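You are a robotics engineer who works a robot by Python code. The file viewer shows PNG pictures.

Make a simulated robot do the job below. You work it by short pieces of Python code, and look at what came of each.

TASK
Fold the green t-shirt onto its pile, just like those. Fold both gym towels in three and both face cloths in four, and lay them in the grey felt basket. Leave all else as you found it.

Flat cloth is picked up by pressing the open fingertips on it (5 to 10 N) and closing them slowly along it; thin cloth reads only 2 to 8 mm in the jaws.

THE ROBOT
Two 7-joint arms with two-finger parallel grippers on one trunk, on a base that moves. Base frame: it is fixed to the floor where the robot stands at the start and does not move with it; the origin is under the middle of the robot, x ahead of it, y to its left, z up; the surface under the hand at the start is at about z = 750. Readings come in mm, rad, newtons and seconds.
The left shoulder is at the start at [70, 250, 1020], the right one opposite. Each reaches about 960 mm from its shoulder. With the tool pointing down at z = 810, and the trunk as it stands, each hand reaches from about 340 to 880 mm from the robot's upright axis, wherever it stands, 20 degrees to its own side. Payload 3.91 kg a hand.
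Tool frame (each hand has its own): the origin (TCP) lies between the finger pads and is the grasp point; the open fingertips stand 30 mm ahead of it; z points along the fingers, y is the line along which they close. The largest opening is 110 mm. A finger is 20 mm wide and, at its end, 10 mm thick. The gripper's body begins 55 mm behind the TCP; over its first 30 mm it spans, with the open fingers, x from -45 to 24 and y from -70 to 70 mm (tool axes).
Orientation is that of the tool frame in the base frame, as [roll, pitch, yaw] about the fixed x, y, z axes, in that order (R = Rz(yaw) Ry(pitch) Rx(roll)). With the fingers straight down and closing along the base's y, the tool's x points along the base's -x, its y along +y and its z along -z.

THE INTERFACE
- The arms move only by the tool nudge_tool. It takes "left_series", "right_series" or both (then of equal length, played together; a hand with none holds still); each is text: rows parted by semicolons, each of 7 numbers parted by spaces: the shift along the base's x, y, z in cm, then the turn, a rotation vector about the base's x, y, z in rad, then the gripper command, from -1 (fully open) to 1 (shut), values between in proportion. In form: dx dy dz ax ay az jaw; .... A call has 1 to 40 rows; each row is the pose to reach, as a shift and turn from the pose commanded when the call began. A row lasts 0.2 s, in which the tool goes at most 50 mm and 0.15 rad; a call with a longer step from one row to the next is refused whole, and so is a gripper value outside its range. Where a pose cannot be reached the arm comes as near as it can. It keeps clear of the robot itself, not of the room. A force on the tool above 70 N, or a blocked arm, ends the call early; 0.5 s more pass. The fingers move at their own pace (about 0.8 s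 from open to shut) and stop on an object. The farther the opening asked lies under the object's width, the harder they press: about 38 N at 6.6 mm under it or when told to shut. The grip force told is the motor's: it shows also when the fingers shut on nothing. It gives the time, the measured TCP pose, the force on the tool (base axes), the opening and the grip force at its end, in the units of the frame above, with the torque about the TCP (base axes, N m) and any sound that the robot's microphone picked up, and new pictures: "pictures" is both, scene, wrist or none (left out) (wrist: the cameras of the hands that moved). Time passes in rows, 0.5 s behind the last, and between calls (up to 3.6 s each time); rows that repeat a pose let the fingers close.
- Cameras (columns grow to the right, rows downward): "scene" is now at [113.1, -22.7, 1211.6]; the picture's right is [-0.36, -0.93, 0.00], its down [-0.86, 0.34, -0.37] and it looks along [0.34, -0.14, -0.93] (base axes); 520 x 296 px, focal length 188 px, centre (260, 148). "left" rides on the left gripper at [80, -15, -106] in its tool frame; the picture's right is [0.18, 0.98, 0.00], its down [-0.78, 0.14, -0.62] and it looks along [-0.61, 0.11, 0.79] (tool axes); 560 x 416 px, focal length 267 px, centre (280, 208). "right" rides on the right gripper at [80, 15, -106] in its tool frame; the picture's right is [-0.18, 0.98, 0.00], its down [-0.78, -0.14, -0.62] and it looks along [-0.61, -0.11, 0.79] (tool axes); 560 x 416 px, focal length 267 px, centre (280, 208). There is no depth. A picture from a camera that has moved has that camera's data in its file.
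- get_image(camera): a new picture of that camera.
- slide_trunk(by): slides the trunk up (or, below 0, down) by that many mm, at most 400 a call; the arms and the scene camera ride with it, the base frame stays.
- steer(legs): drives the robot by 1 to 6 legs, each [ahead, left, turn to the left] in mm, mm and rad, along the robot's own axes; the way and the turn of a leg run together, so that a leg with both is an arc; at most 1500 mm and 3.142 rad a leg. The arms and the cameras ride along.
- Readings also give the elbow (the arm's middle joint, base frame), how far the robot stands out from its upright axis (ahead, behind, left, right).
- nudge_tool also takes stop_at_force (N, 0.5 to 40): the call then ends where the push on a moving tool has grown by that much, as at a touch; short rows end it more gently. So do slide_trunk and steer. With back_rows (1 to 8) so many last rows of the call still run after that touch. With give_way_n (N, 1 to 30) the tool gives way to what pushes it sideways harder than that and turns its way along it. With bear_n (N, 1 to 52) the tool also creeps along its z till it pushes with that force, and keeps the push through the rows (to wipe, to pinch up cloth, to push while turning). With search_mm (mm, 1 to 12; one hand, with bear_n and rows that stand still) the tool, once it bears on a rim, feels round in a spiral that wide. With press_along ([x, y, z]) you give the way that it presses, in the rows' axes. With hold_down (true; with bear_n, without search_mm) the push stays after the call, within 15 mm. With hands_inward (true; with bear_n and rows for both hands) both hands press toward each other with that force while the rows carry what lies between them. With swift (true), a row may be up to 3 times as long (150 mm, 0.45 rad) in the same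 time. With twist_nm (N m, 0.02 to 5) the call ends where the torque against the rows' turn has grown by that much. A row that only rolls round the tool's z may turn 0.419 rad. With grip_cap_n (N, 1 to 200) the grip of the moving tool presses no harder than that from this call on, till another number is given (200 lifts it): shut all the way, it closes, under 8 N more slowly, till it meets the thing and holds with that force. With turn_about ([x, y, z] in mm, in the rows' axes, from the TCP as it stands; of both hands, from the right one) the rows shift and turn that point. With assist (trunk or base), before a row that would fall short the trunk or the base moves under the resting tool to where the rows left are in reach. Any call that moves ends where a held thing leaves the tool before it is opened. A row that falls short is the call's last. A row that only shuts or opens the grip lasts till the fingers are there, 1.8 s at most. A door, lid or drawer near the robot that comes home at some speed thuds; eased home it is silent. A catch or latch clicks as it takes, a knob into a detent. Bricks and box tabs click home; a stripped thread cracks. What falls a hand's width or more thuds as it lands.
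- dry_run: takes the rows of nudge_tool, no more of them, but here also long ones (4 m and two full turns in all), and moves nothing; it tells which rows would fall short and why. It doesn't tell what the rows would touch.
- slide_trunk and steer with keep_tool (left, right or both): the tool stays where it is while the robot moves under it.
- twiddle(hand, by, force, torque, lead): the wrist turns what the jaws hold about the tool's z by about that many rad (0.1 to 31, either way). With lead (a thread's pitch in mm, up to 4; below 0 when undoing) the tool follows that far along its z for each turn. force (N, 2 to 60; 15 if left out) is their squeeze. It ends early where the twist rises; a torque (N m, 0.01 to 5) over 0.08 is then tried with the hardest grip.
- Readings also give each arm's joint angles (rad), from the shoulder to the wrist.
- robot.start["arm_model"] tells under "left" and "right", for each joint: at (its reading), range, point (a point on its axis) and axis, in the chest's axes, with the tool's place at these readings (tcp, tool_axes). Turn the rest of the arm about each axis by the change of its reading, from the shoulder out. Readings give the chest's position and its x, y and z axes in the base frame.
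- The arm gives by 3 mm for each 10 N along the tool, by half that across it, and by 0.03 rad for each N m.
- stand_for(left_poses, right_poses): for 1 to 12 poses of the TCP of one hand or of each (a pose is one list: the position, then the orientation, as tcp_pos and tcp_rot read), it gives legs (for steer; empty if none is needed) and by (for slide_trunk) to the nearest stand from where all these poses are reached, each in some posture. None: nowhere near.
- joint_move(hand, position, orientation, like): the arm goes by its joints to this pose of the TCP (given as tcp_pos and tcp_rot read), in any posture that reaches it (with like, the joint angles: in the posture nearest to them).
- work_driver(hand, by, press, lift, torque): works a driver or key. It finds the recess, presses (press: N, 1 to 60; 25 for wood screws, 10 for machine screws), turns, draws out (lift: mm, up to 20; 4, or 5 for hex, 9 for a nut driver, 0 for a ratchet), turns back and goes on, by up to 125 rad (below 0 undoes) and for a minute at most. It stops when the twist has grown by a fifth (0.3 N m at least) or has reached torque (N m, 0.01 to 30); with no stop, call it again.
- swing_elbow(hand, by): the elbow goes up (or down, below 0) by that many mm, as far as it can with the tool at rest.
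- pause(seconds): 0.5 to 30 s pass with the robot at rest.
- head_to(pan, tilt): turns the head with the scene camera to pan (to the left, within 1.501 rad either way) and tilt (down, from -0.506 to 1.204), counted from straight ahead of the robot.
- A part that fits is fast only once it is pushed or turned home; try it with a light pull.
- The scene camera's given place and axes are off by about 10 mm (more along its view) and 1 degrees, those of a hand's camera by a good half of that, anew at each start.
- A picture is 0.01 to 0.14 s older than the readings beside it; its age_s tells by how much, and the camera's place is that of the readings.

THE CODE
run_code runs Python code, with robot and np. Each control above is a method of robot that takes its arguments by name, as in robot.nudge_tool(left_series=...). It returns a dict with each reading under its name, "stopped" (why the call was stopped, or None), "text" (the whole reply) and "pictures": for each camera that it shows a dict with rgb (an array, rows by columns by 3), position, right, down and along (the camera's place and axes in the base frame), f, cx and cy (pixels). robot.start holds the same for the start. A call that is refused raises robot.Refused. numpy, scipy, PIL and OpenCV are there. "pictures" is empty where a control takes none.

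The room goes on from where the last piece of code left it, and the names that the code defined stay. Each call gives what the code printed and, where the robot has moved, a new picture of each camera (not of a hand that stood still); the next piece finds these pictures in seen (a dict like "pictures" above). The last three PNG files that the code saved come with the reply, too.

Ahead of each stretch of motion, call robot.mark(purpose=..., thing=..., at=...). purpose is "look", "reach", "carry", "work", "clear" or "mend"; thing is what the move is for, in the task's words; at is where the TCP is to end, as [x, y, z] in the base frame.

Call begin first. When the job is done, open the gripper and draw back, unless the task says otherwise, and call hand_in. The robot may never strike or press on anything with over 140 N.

Request:
begin()

```text
The code runs in /workdir/runs/start0.
t: 0.0
left_tcp_pos: [556.7, 260.9, 919.5]
left_tcp_rot: [-3.135, -0.007, -3.138]
left_ft_force: [0.0, 0.0, 0.0]
left_moment: [0.0, 0.0, 0.0]
left_gripper_width: 110.2
left_gripper_force: 0.0
left_joint angles: [1.733, 0.908, -1.539, 1.862, 1.721, -1.689, 0.97]
left_elbow: [329.1, 553.1, 1064.0]
right_tcp_pos: [617.3, -256.7, 947.0]
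right_tcp_rot: [3.141, 0.0, 3.142]
right_ft_force: [0.0, 0.0, 0.0]
right_moment: [0.0, 0.0, 0.0]
right_gripper_width: 110.2
right_gripper_force: 0.2
right_joint angles: [1.815, 0.791, -1.609, 1.637, 1.749, -1.691, 0.855]
right_elbow: [357.1, -519.9, 1091.2]
trunk travel left (down, up): [-455.0, 485.0]
robot x, y, heading: [-1.2, -0.0, -0.004]
stands out: [670.0, 290.0, 630.0, 590.0]
chest position: [4.0, -0.0, 1020.1]
chest axes: [[1.0, 0.0, -0.004], [0.0, 1.0, -0.0001], [0.004, 0.0001, 1.0]]
head pan, tilt: [-0.374, 1.187]
at 0 s; pictures: scene, right, left
```

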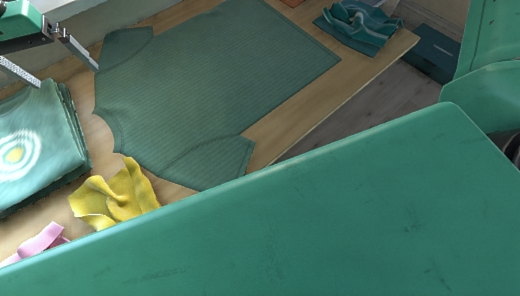

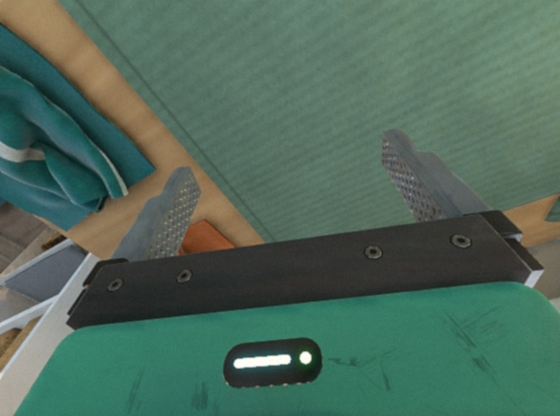

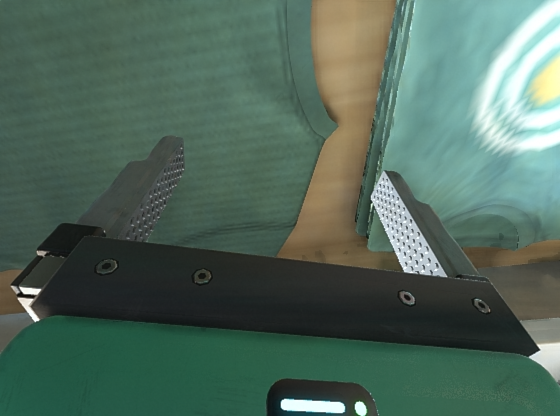

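```python
import numpy as np, cv2, os
from PIL import Image
print(robot.start.keys())
print(robot.start['arm_model'])
def save(p,name,s=2):
    im=Image.fromarray(np.asarray(p['rgb']).astype(np.uint8)); im=im.resize((im.width*s,im.height*s),Image.LANCZOS); im.save(name)
robot.mark(purpose='look',thing='the table with the laundry',at=[617,-257,947])
V={}
r=robot.head_to(pan=0.0,tilt=0.85); V['c']=r['pictures']['scene']; print(r['text'])
save(V['c'],'c.png',3)
r=robot.head_to(pan=0.8,tilt=0.75); V['l']=r['pictures']['scene']; save(V['l'],'l.png',3)
r=robot.head_to(pan=-0.8,tilt=0.75); V['r']=r['pictures']['scene']; save(V['r'],'r.png',3)
for k,p in V.items(): print(k,{a:b for a,b in p.items() if a!='rgb'})
```

```text
dict_keys(['stopped', 'text', 't', 'left_tcp_pos', 'left_tcp_rot', 'left_ft_force', 'left_moment', 'left_gripper_width', 'left_gripper_force', 'left_joint angles', 'left_elbow', 'right_tcp_pos', 'right_tcp_rot', 'right_ft_force', 'right_moment', 'right_gripper_width', 'right_gripper_force', 'right_joint angles', 'right_elbow', 'trunk travel left (down, up)', 'robot x, y, heading', 'stands out', 'chest position', 'chest axes', 'head pan, tilt', 'pictures', 'arm_model'])
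{'left': {'at': [1.73364, 0.9067, -1.53955, 1.86192, 1.72037, -1.69035, 0.9697], 'range': [[-1.15192, 2.96706], [-0.40143, 2.56563], [-2.56563, 2.56563], [0.03491, 2.51327], [-2.86234, 2.86234], [-2.00713, 2.00713], [-3.00197, 3.00197]], 'point': [[65.9, 174.3, 0.6], [65.9, 249.9, 0.6], [138.8, 344.4, 12.9], [324.4, 552.6, 44.8], [407.3, 467.5, 62.6], [549.2, 262.2, 94.1], [549.2, 261.8, 39.1]], 'axis': [[0.0, -1.0, -0.0001], [-0.1661, -0.0001, 0.9861], [-0.6077, -0.7875, -0.1024], [0.1903, -0.0192, -0.9815], [-0.5641, 0.8162, -0.1253], [-0.8229, -0.5682, 0.0034], [-0.0007, 0.0069, 1.0]], 'slides': [False, False, False, False, False, False, False], 'tcp': [549.3, 260.8, -95.9], 'tool_axes': [[-1.0, -0.0031, -0.0007], [-0.0031, 1.0, -0.0069], [0.0007, -0.0069, -1.0]]}, 'right': {'at': [1.81462, 0.79081, -1.60989, 1.63729, 1.74865, -1.69053, 0.85451], 'range': [[-1.15192, 2.96706], [-0.40143, 2.56563], [-2.56563, 2.56563], [0.03491, 2.51327], [-2.86234, 2.86234], [-2.00713, 2.00713], [-3.00197, 3.00197]], 'point': [[65.9, -174.5, 0.6], [65.9, -250.1, 0.6], [147.7, -335.4, 21.3], [352.6, -520.4, 72.3], [444.2, -445.1, 90.7], [608.1, -256.8, 122.1], [608.6, -256.8, 67.1]], 'axis': [[0.0, -1.0, -0.0001], [0.2454, 0.0001, -0.9694], [0.6818, -0.711, 0.1725], [-0.2183, 0.0274, 0.9755], [0.6515, 0.7483, 0.1248], [0.7537, -0.6571, 0.0058], [0.008, 0.0003, -1.0]], 'slides': [False, False, False, False, False, False, False], 'tcp': [609.6, -256.7, -67.9], 'tool_axes': [[-1.0, 0.0007, -0.008], [0.0007, 1.0, 0.0003], [0.008, 0.0003, -1.0]]}}
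t: 1.2
left_tcp_pos: [556.8, 261.4, 919.6]
left_tcp_rot: [-3.135, -0.009, -3.138]
left_ft_force: [-0.1, -0.1, 0.3]
left_moment: [0.01, -0.02, 0.0]
left_gripper_width: 110.2
left_gripper_force: 0.0
left_joint angles: [1.733, 0.908, -1.539, 1.861, 1.721, -1.691, 0.969]
left_elbow: [329.1, 553.1, 1064.0]
right_tcp_pos: [617.4, -256.2, 947.1]
right_tcp_rot: [3.141, -0.002, 3.142]
right_ft_force: [0.0, 0.1, -0.2]
right_moment: [-0.01, 0.0, 0.0]
right_gripper_width: 110.2
right_gripper_force: 0.0
right_joint angles: [1.815, 0.789, -1.609, 1.635, 1.749, -1.691, 0.855]
right_elbow: [357.1, -519.9, 1091.2]
trunk travel left (down, up): [-455.0, 485.0]
robot x, y, heading: [-1.2, -0.0, -0.004]
stands out: [670.0, 290.0, 630.0, 590.0]
chest position: [4.0, -0.0, 1020.1]
chest axes: [[1.0, 0.0, -0.004], [0.0, 1.0, -0.0001], [0.004, 0.0001, 1.0]]
head pan, tilt: [-0.002, 0.848]
c {'position': array([ 143.2,   -0. , 1237.2]), 'right': array([-1.3e-03, -1.0e+00,  1.0e-04]), 'down': array([-0.7533,  0.0009, -0.6577]), 'along': array([ 0.6577, -0.0009, -0.7533]), 'f': 188.0, 'cx': 260.0, 'cy': 148.0, 'age_s': 0.034}
l {'position': array([ 120.6,   67.4, 1246.3]), 'right': array([ 0.7159, -0.6982, -0.0028]), 'down': array([-0.479 , -0.4882, -0.7295]), 'along': array([ 0.508 ,  0.5236, -0.684 ]), 'f': 188.0, 'cx': 260.0, 'cy': 148.0, 'age_s': 0.027}
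r {'position': array([ 120.7,  -67.1, 1246.3]), 'right': array([-0.7152, -0.6989,  0.0029]), 'down': array([-0.4794,  0.4876, -0.7296]), 'along': array([ 0.5085, -0.5233, -0.6838]), 'f': 188.0, 'cx': 260.0, 'cy': 148.0, 'age_s': 0.027}
at 5 s; pictures: scene, c.png, l.png, r.png
```

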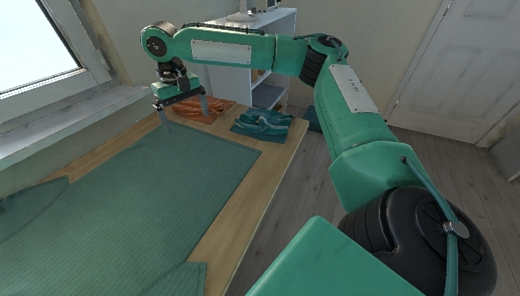

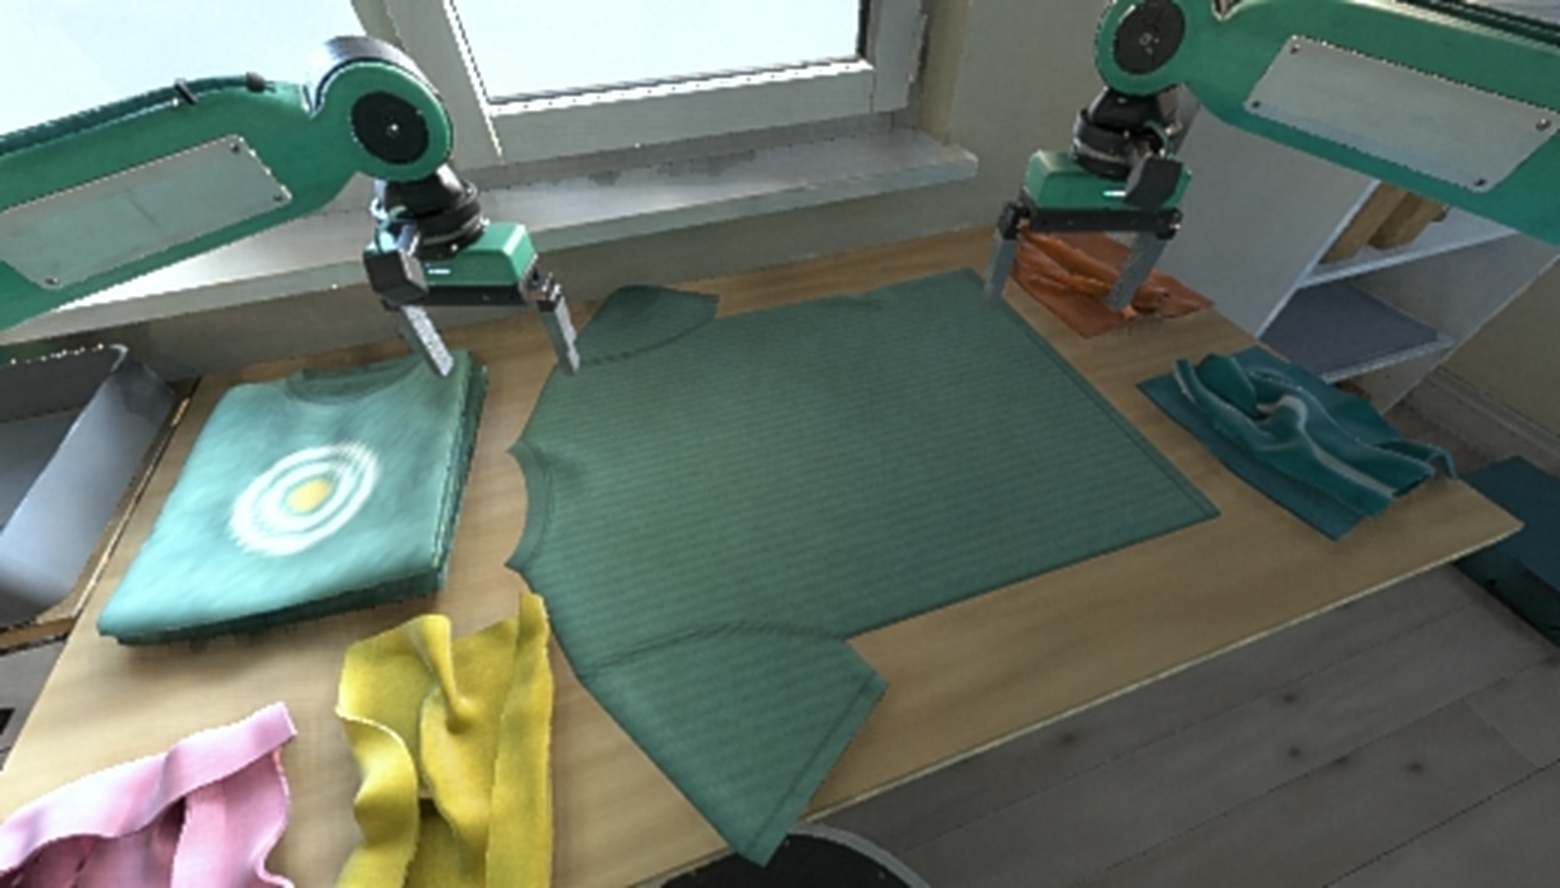

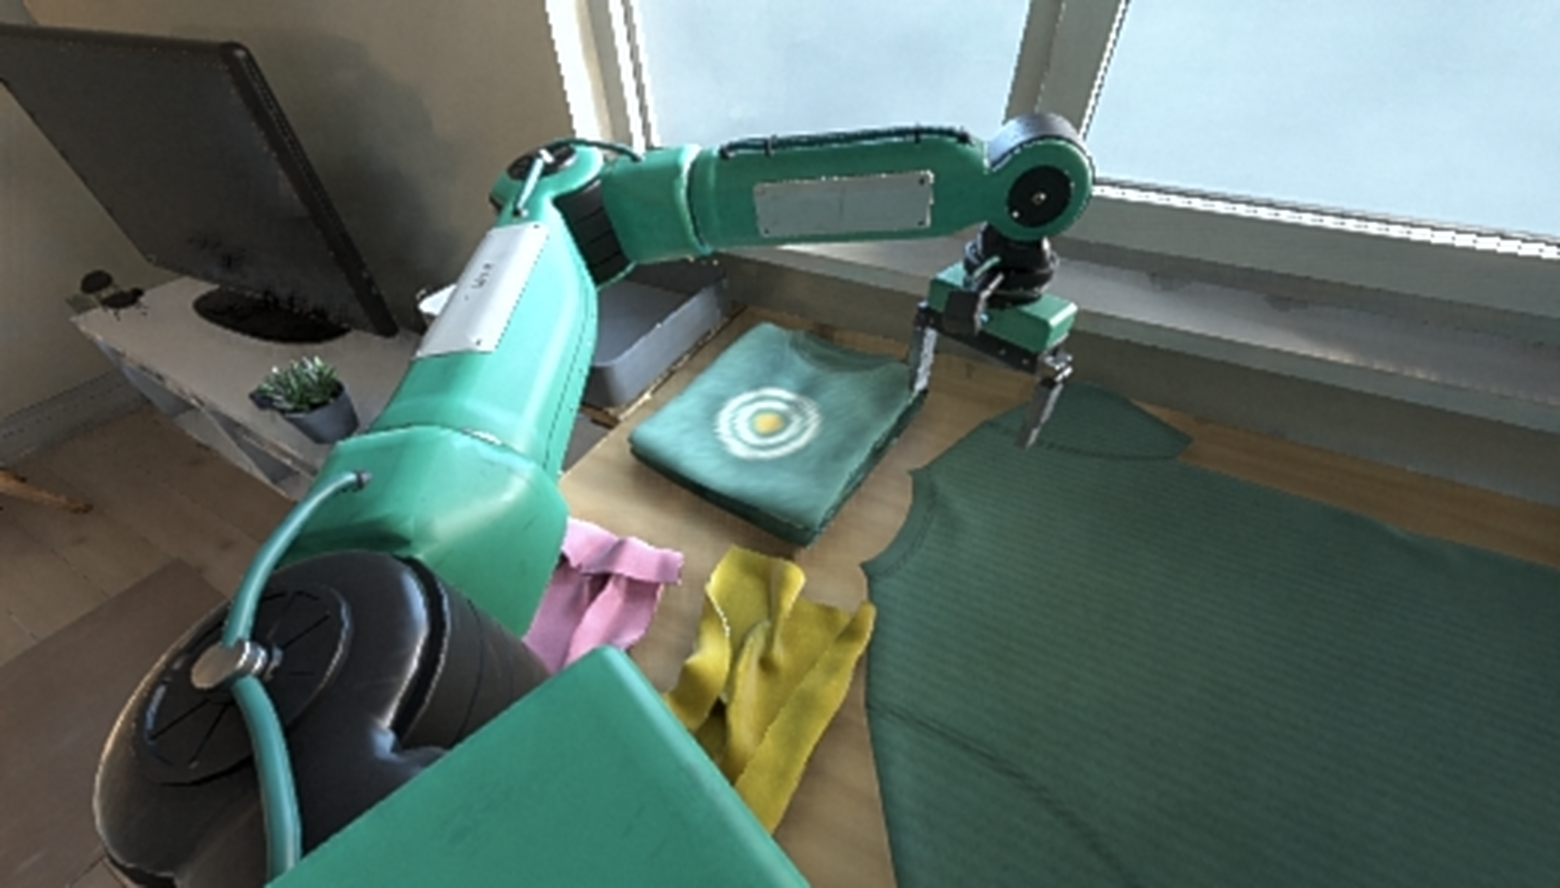

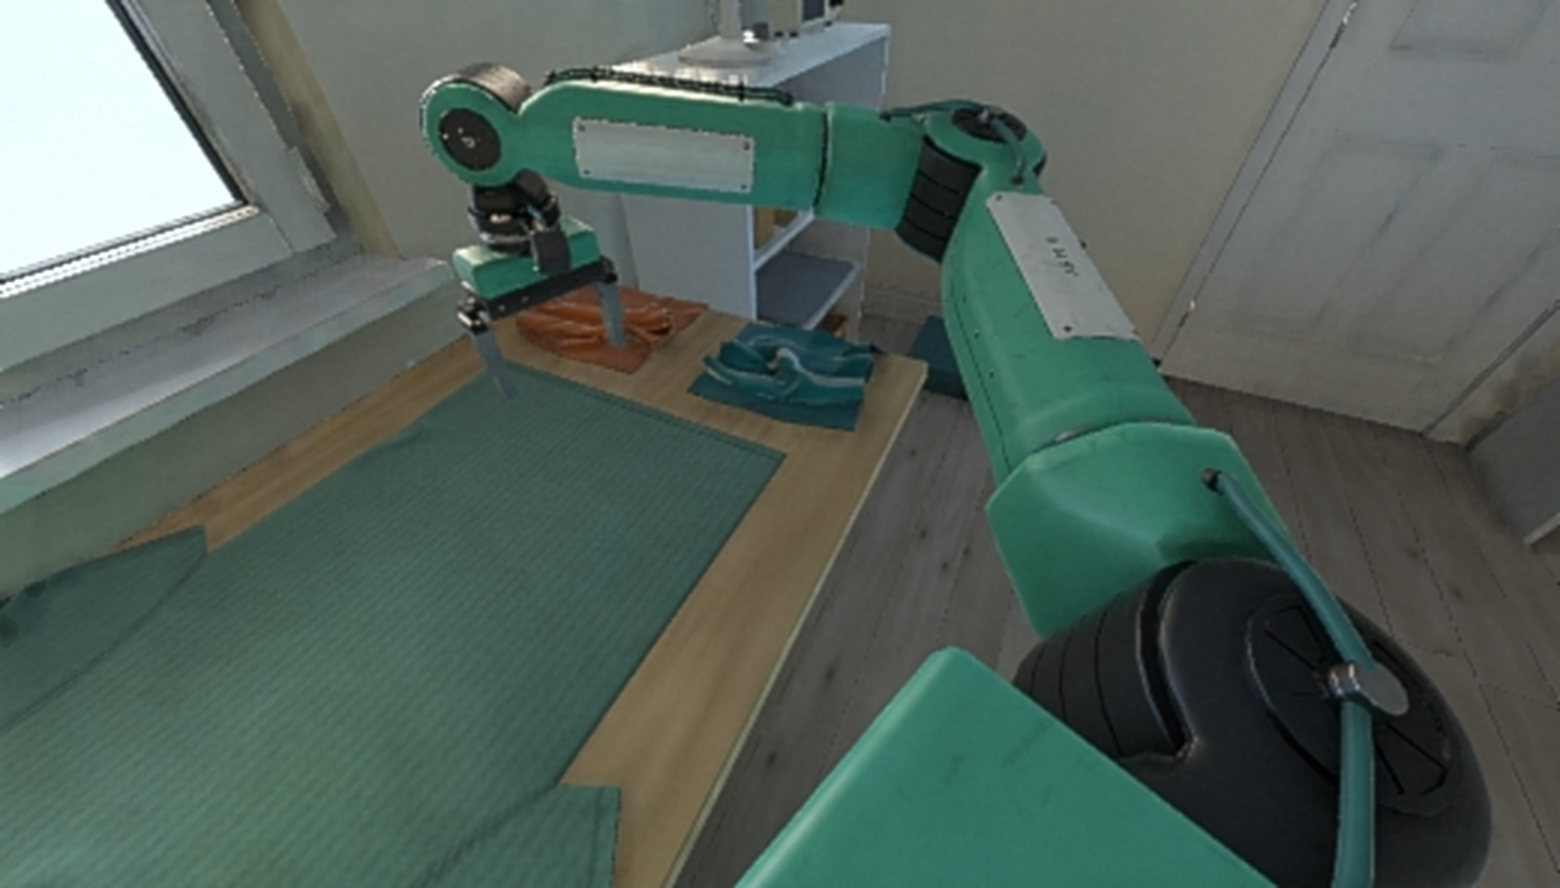

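```python
from PIL import ImageDraw
def proj(p,P):
    P=np.asarray(P,float); d=P-np.asarray(p['position'])
    z=d@np.asarray(p['along'])
    return np.stack([p['cx']+p['f']*(d@np.asarray(p['right']))/z, p['cy']+p['f']*(d@np.asarray(p['down']))/z],-1), z
def ray(p,u,v):
    return np.asarray(p['along'])+np.asarray(p['right'])*(u-p['cx'])/p['f']+np.asarray(p['down'])*(v-p['cy'])/p['f']
def unproj(p,u,v,z=750):
    d=ray(p,u,v); o=np.asarray(p['position']); return o+d*(z-o[2])/d[2]
def ortho(p,xr,yr,z=750,s=1.0,name=None,grid=100):
    xs=np.arange(xr[1],xr[0],-1/s); ys=np.arange(yr[1],yr[0],-1/s)
    X,Y=np.meshgrid(xs,ys,indexing='ij')
    uv,d=proj(p,np.stack([X,Y,np.full_like(X,z)],-1))
    uv[d<=1]=-100
    im=cv2.remap(np.asarray(p['rgb']).astype(np.uint8),(uv[...,0]-0.5).astype(np.float32),(uv[...,1]-0.5).astype(np.float32),cv2.INTER_CUBIC)
    im=Image.fromarray(im)
    if name:
        dr=ImageDraw.Draw(im,'RGBA')
        for x in range(int(np.ceil(xr[0]/grid)*grid),xr[1]+1,grid):
            r_=(xr[1]-x)*s; dr.line([(0,r_),(im.width,r_)],fill=(255,255,255,70)); dr.text((2,r_+1),str(x),fill=(255,255,0,255))
        for y in range(int(np.ceil(yr[0]/grid)*grid),yr[1]+1,grid):
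            c_=(yr[1]-y)*s; dr.line([(c_,0),(c_,im.height)],fill=(255,255,255,70)); dr.text((c_+2,2),str(y),fill=(255,255,0,255))
        im.save(name)
    return im
ortho(V['c'],(0,1200),(-1000,1000),s=0.8,name='oc.png')
ortho(V['l'],(0,1200),(-200,1200),s=0.9,name='ol.png')
ortho(V['r'],(100,1300),(-1100,300),s=0.9,name='or.png')
```

```text
at 5 s; pictures: oc.png, ol.png, or.png
```

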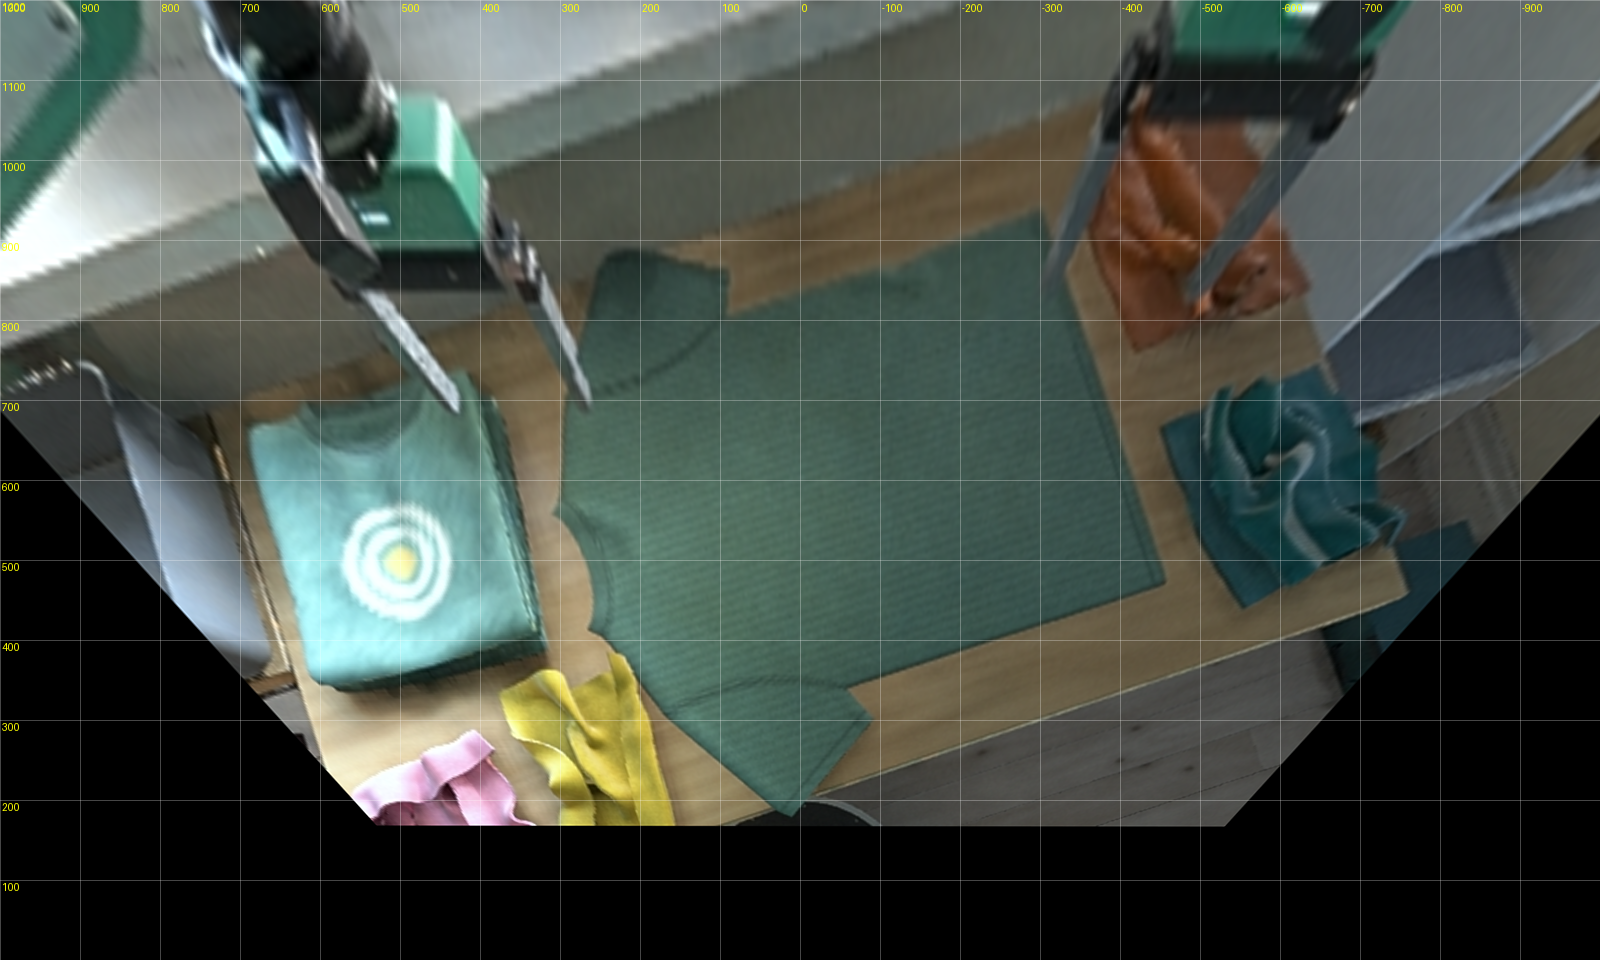

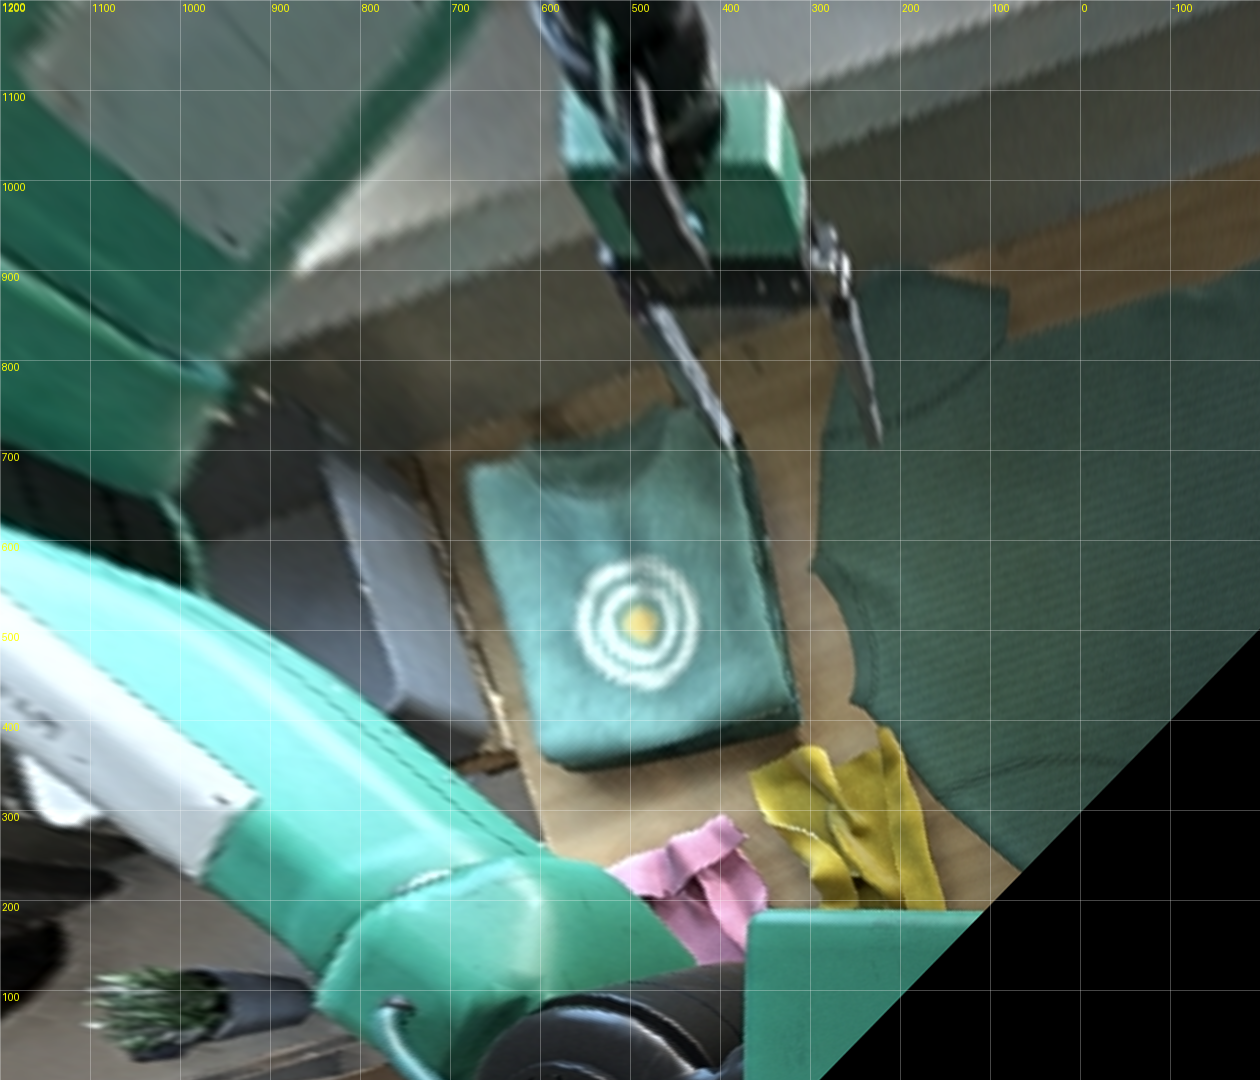

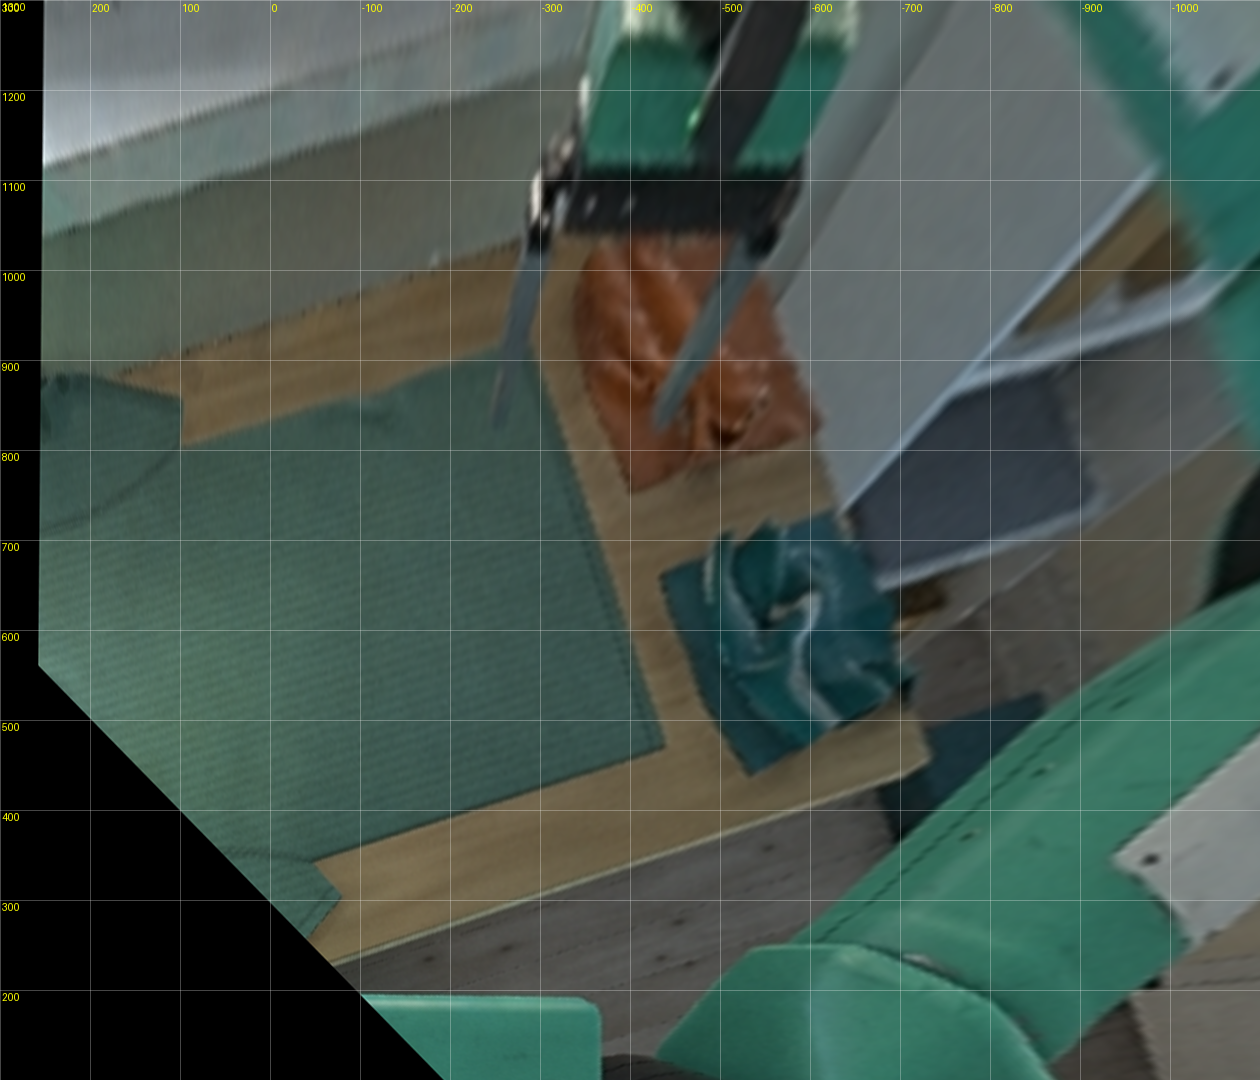

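```python
def grab(cam,n=4):
    ps=[robot.get_image(camera=cam)['pictures'][cam] for _ in range(n)]
    p=dict(ps[-1]); p['rgb']=np.mean([q['rgb'].astype(float) for q in ps],0).round().astype(np.uint8); return p
V['L0']=grab('left'); V['R0']=grab('right'); V['s0']=robot.start['pictures']['scene']
print(robot.get_image(camera='left')['text'])
save(V['L0'],'a.png',2)
ortho(V['L0'],(300,950),(-100,650),s=1.6,name='b.png',grid=50)
ortho(V['R0'],(300,1000),(-850,50),s=1.4,name='c.png',grid=50)
```

```text
taken
at 5 s; pictures: a.png, b.png, c.png
```

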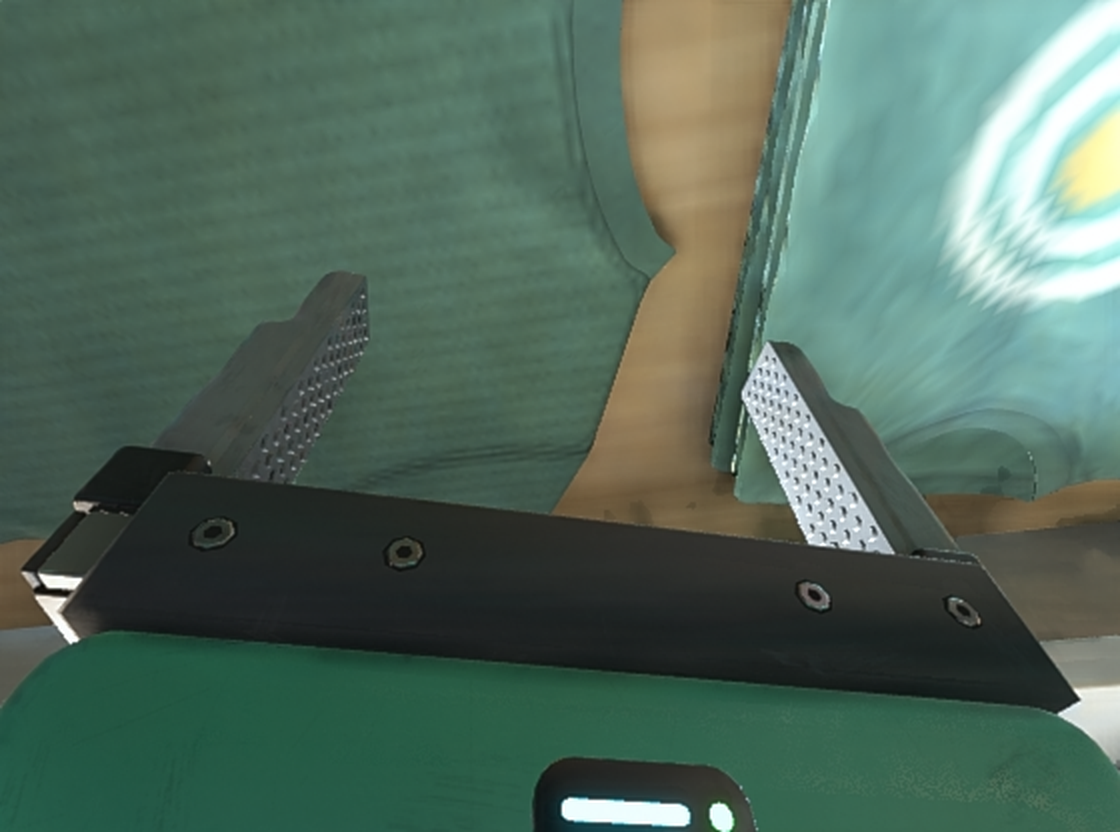

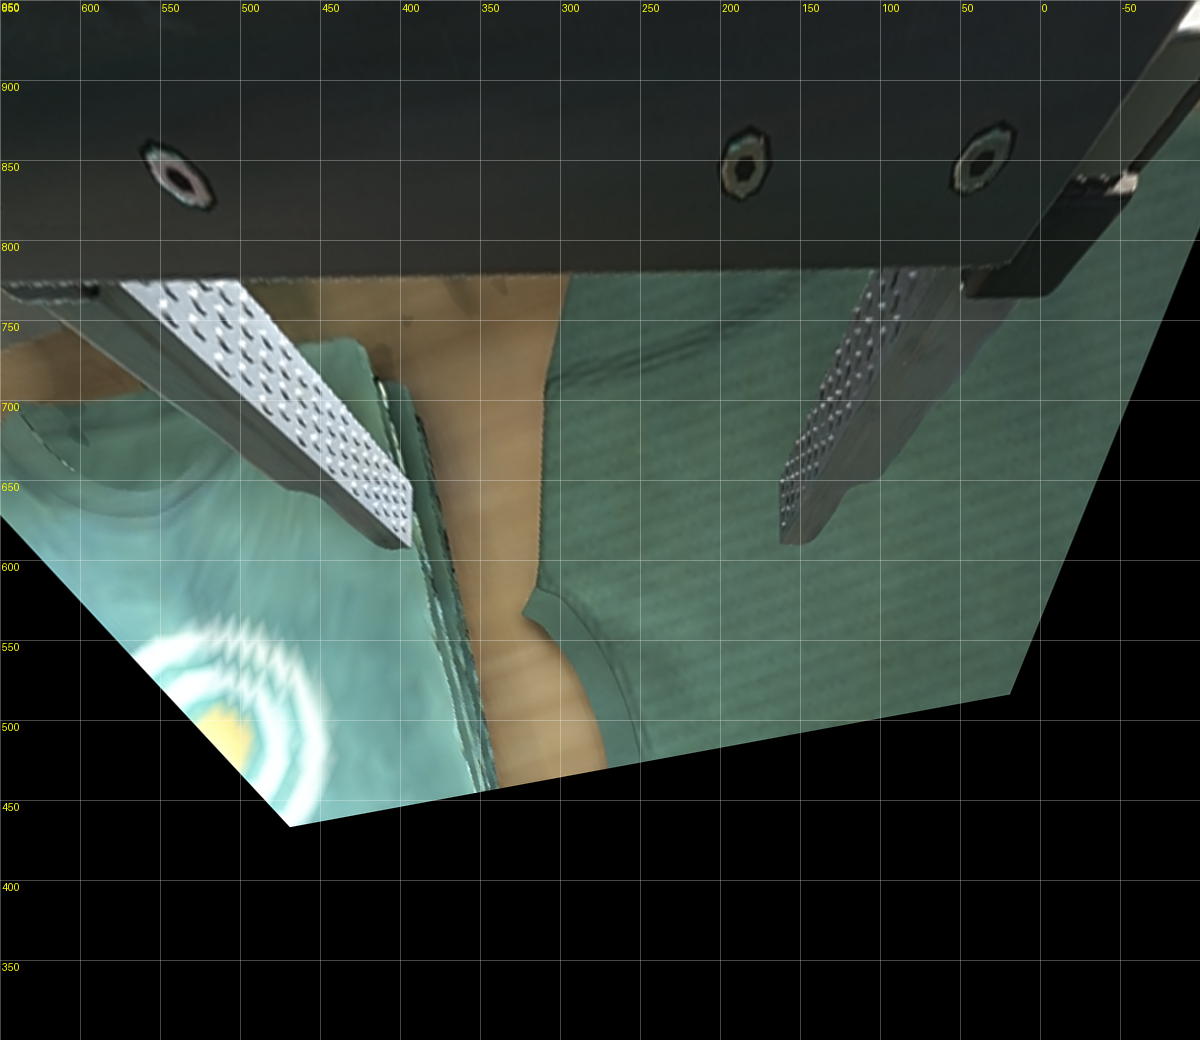

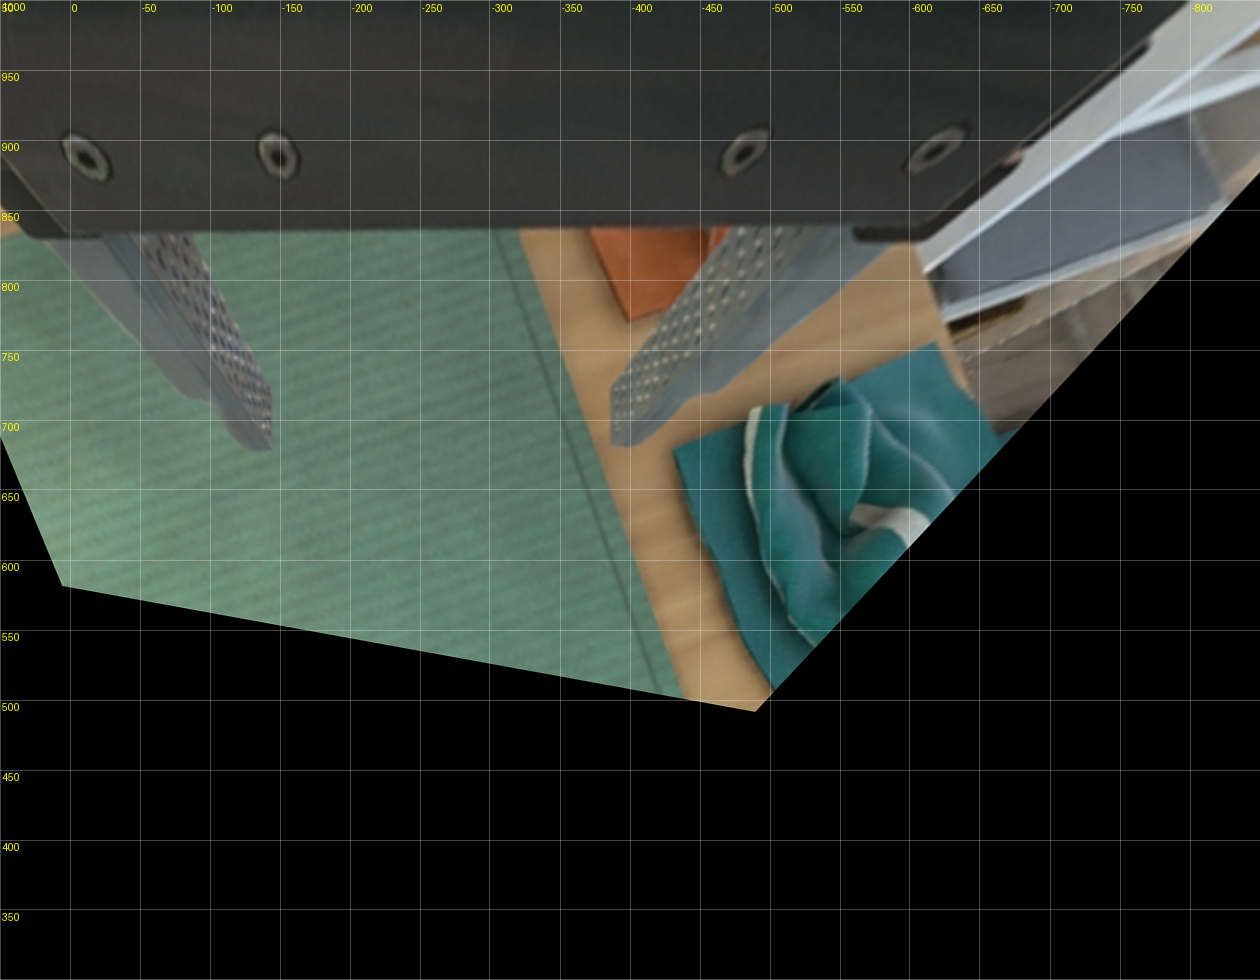

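```python
from scipy.spatial.transform import Rotation as Rot
def Rm(rpy): return Rot.from_euler('xyz',rpy).as_matrix()
def crop(p,u0,v0,w,h,s=8,pts=None,tick=10,gain=1.0):
    a=np.clip(np.asarray(p['rgb']).astype(float)*gain,0,255).astype(np.uint8)
    im=Image.fromarray(a).crop((u0,v0,u0+w,v0+h)).resize((w*s,h*s),Image.BICUBIC)
    dr=ImageDraw.Draw(im,'RGBA')
    for u in range((u0//tick+1)*tick,u0+w,tick): dr.line([((u-u0)*s,0),((u-u0)*s,h*s)],fill=(255,255,255,45)); dr.text(((u-u0)*s+1,1),str(u),fill=(255,255,0,255))
    for v in range((v0//tick+1)*tick,v0+h,tick): dr.line([(0,(v-v0)*s),(w*s,(v-v0)*s)],fill=(255,255,255,45)); dr.text((1,(v-v0)*s+1),str(v),fill=(255,255,0,255))
    if pts is not None:
        for u,v in pts:
            x,y=(u-u0)*s,(v-v0)*s; dr.ellipse([x-2,y-2,x+2,y+2],fill=(255,0,0,255))
    return im
def tile(ims,name,cols=3):
    w=max(i.width for i in ims); h=max(i.height for i in ims); rows=(len(ims)+cols-1)//cols
    o=Image.new('RGB',(w*cols+4*cols,h*rows+4*rows))
    for k,i in enumerate(ims): o.paste(i,((k%cols)*(w+4),(k//cols)*(h+4)))
    o.save(name)
def tips(r,h):
    R=Rm(r[h+'_tcp_rot']); P=np.array(r[h+'_tcp_pos']); w=r[h+'_gripper_width']/2
    return np.array([P+R@np.array([x,s*w,30]) for s in(-1,1) for x in(-10,10)])
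ims=[]
for k,h in(('L0','left'),('R0','right')):
    uv,_=proj(V[k],tips(r,h)); print(k,uv.round(1))
    for j in (0,2):
        c=uv[j:j+2].mean(0).astype(int); ims.append(crop(V[k],c[0]-25,c[1]-25,50,50,8,uv))
for k,h in(('c','left'),('c','right'),('l','left'),('r','right'),('s0','left')):
    uv,_=proj(V[k],tips(r,h)); print(k,h,uv.round(1))
    c=uv.mean(0).astype(int); ims.append(crop(V[k],c[0]-40,c[1]-30,80,60,6,uv,gain=1.3))
tile(ims,'a.png',3)
```

```text
L0 [[186.1 176.1]
 [184.8 145. ]
 [363.2 202.6]
 [375.6 175.9]]
R0 [[197.1 201.3]
 [184.7 174.6]
 [374.1 174.4]
 [375.4 143.2]]
c left [[188.  116.5]
 [186.3 121.1]
 [149.7 116.8]
 [147.  121.4]]
c right [[364.5  96.2]
 [367.  100.1]
 [327.5  96.2]
 [329.2 100.1]]
l left [[337.4 140.6]
 [333.8 143.8]
 [305.8 124.7]
 [302.  127.3]]
r right [[200.8 110.5]
 [204.3 112.8]
 [168.5 124.8]
 [171.7 127.7]]
s0 left [[91.9 61.2]
 [92.4 67.5]
 [38.9 75.5]
 [38.5 82.3]]
at 5 s; pictures: a.png
```

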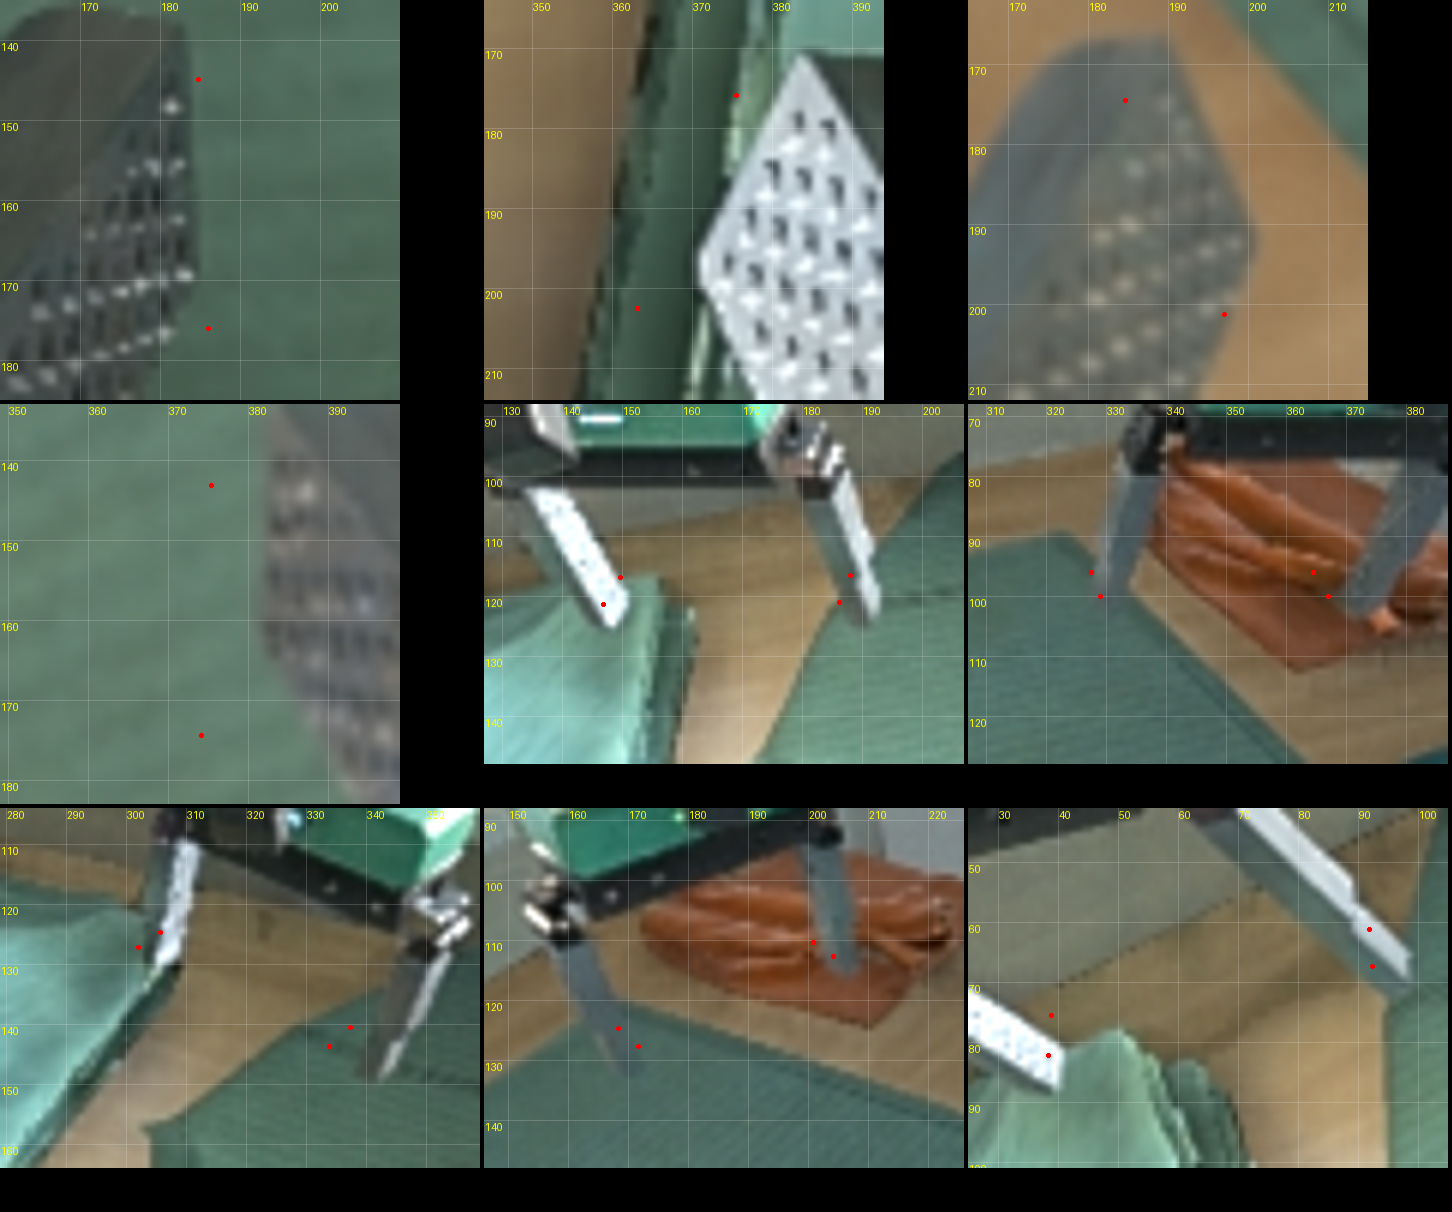

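```python
F={'hemN':(470,-450),'hemF':(930,-295),'pitN':(342,-55),'pitF':(808,92),'colF':(562,308),'orC':(762,-410),'tealA':(670,-445),'tealB':(442,-550),'tabR':(458,-750),'slvN':(303,-85)}
ims=[];lab=[]
for n,(x,y) in F.items():
    for k in ('s0','c','l','r','L0','R0'):
        uv,d=proj(V[k],[x,y,750]); H,W=V[k]['rgb'].shape[:2]
        if d>0 and 5<uv[0]<W-5 and 5<uv[1]<H-5:
            im=crop(V[k],int(uv[0])-14,int(uv[1])-14,28,28,8,None,tick=5,gain=1.4); ImageDraw.Draw(im).text((60,205),n+' '+k,fill=(255,0,255)); ims.append(im)
print(len(ims)); tile(ims,'a.png',7)
```

```text
36
at 5 s; pictures: a.png
```

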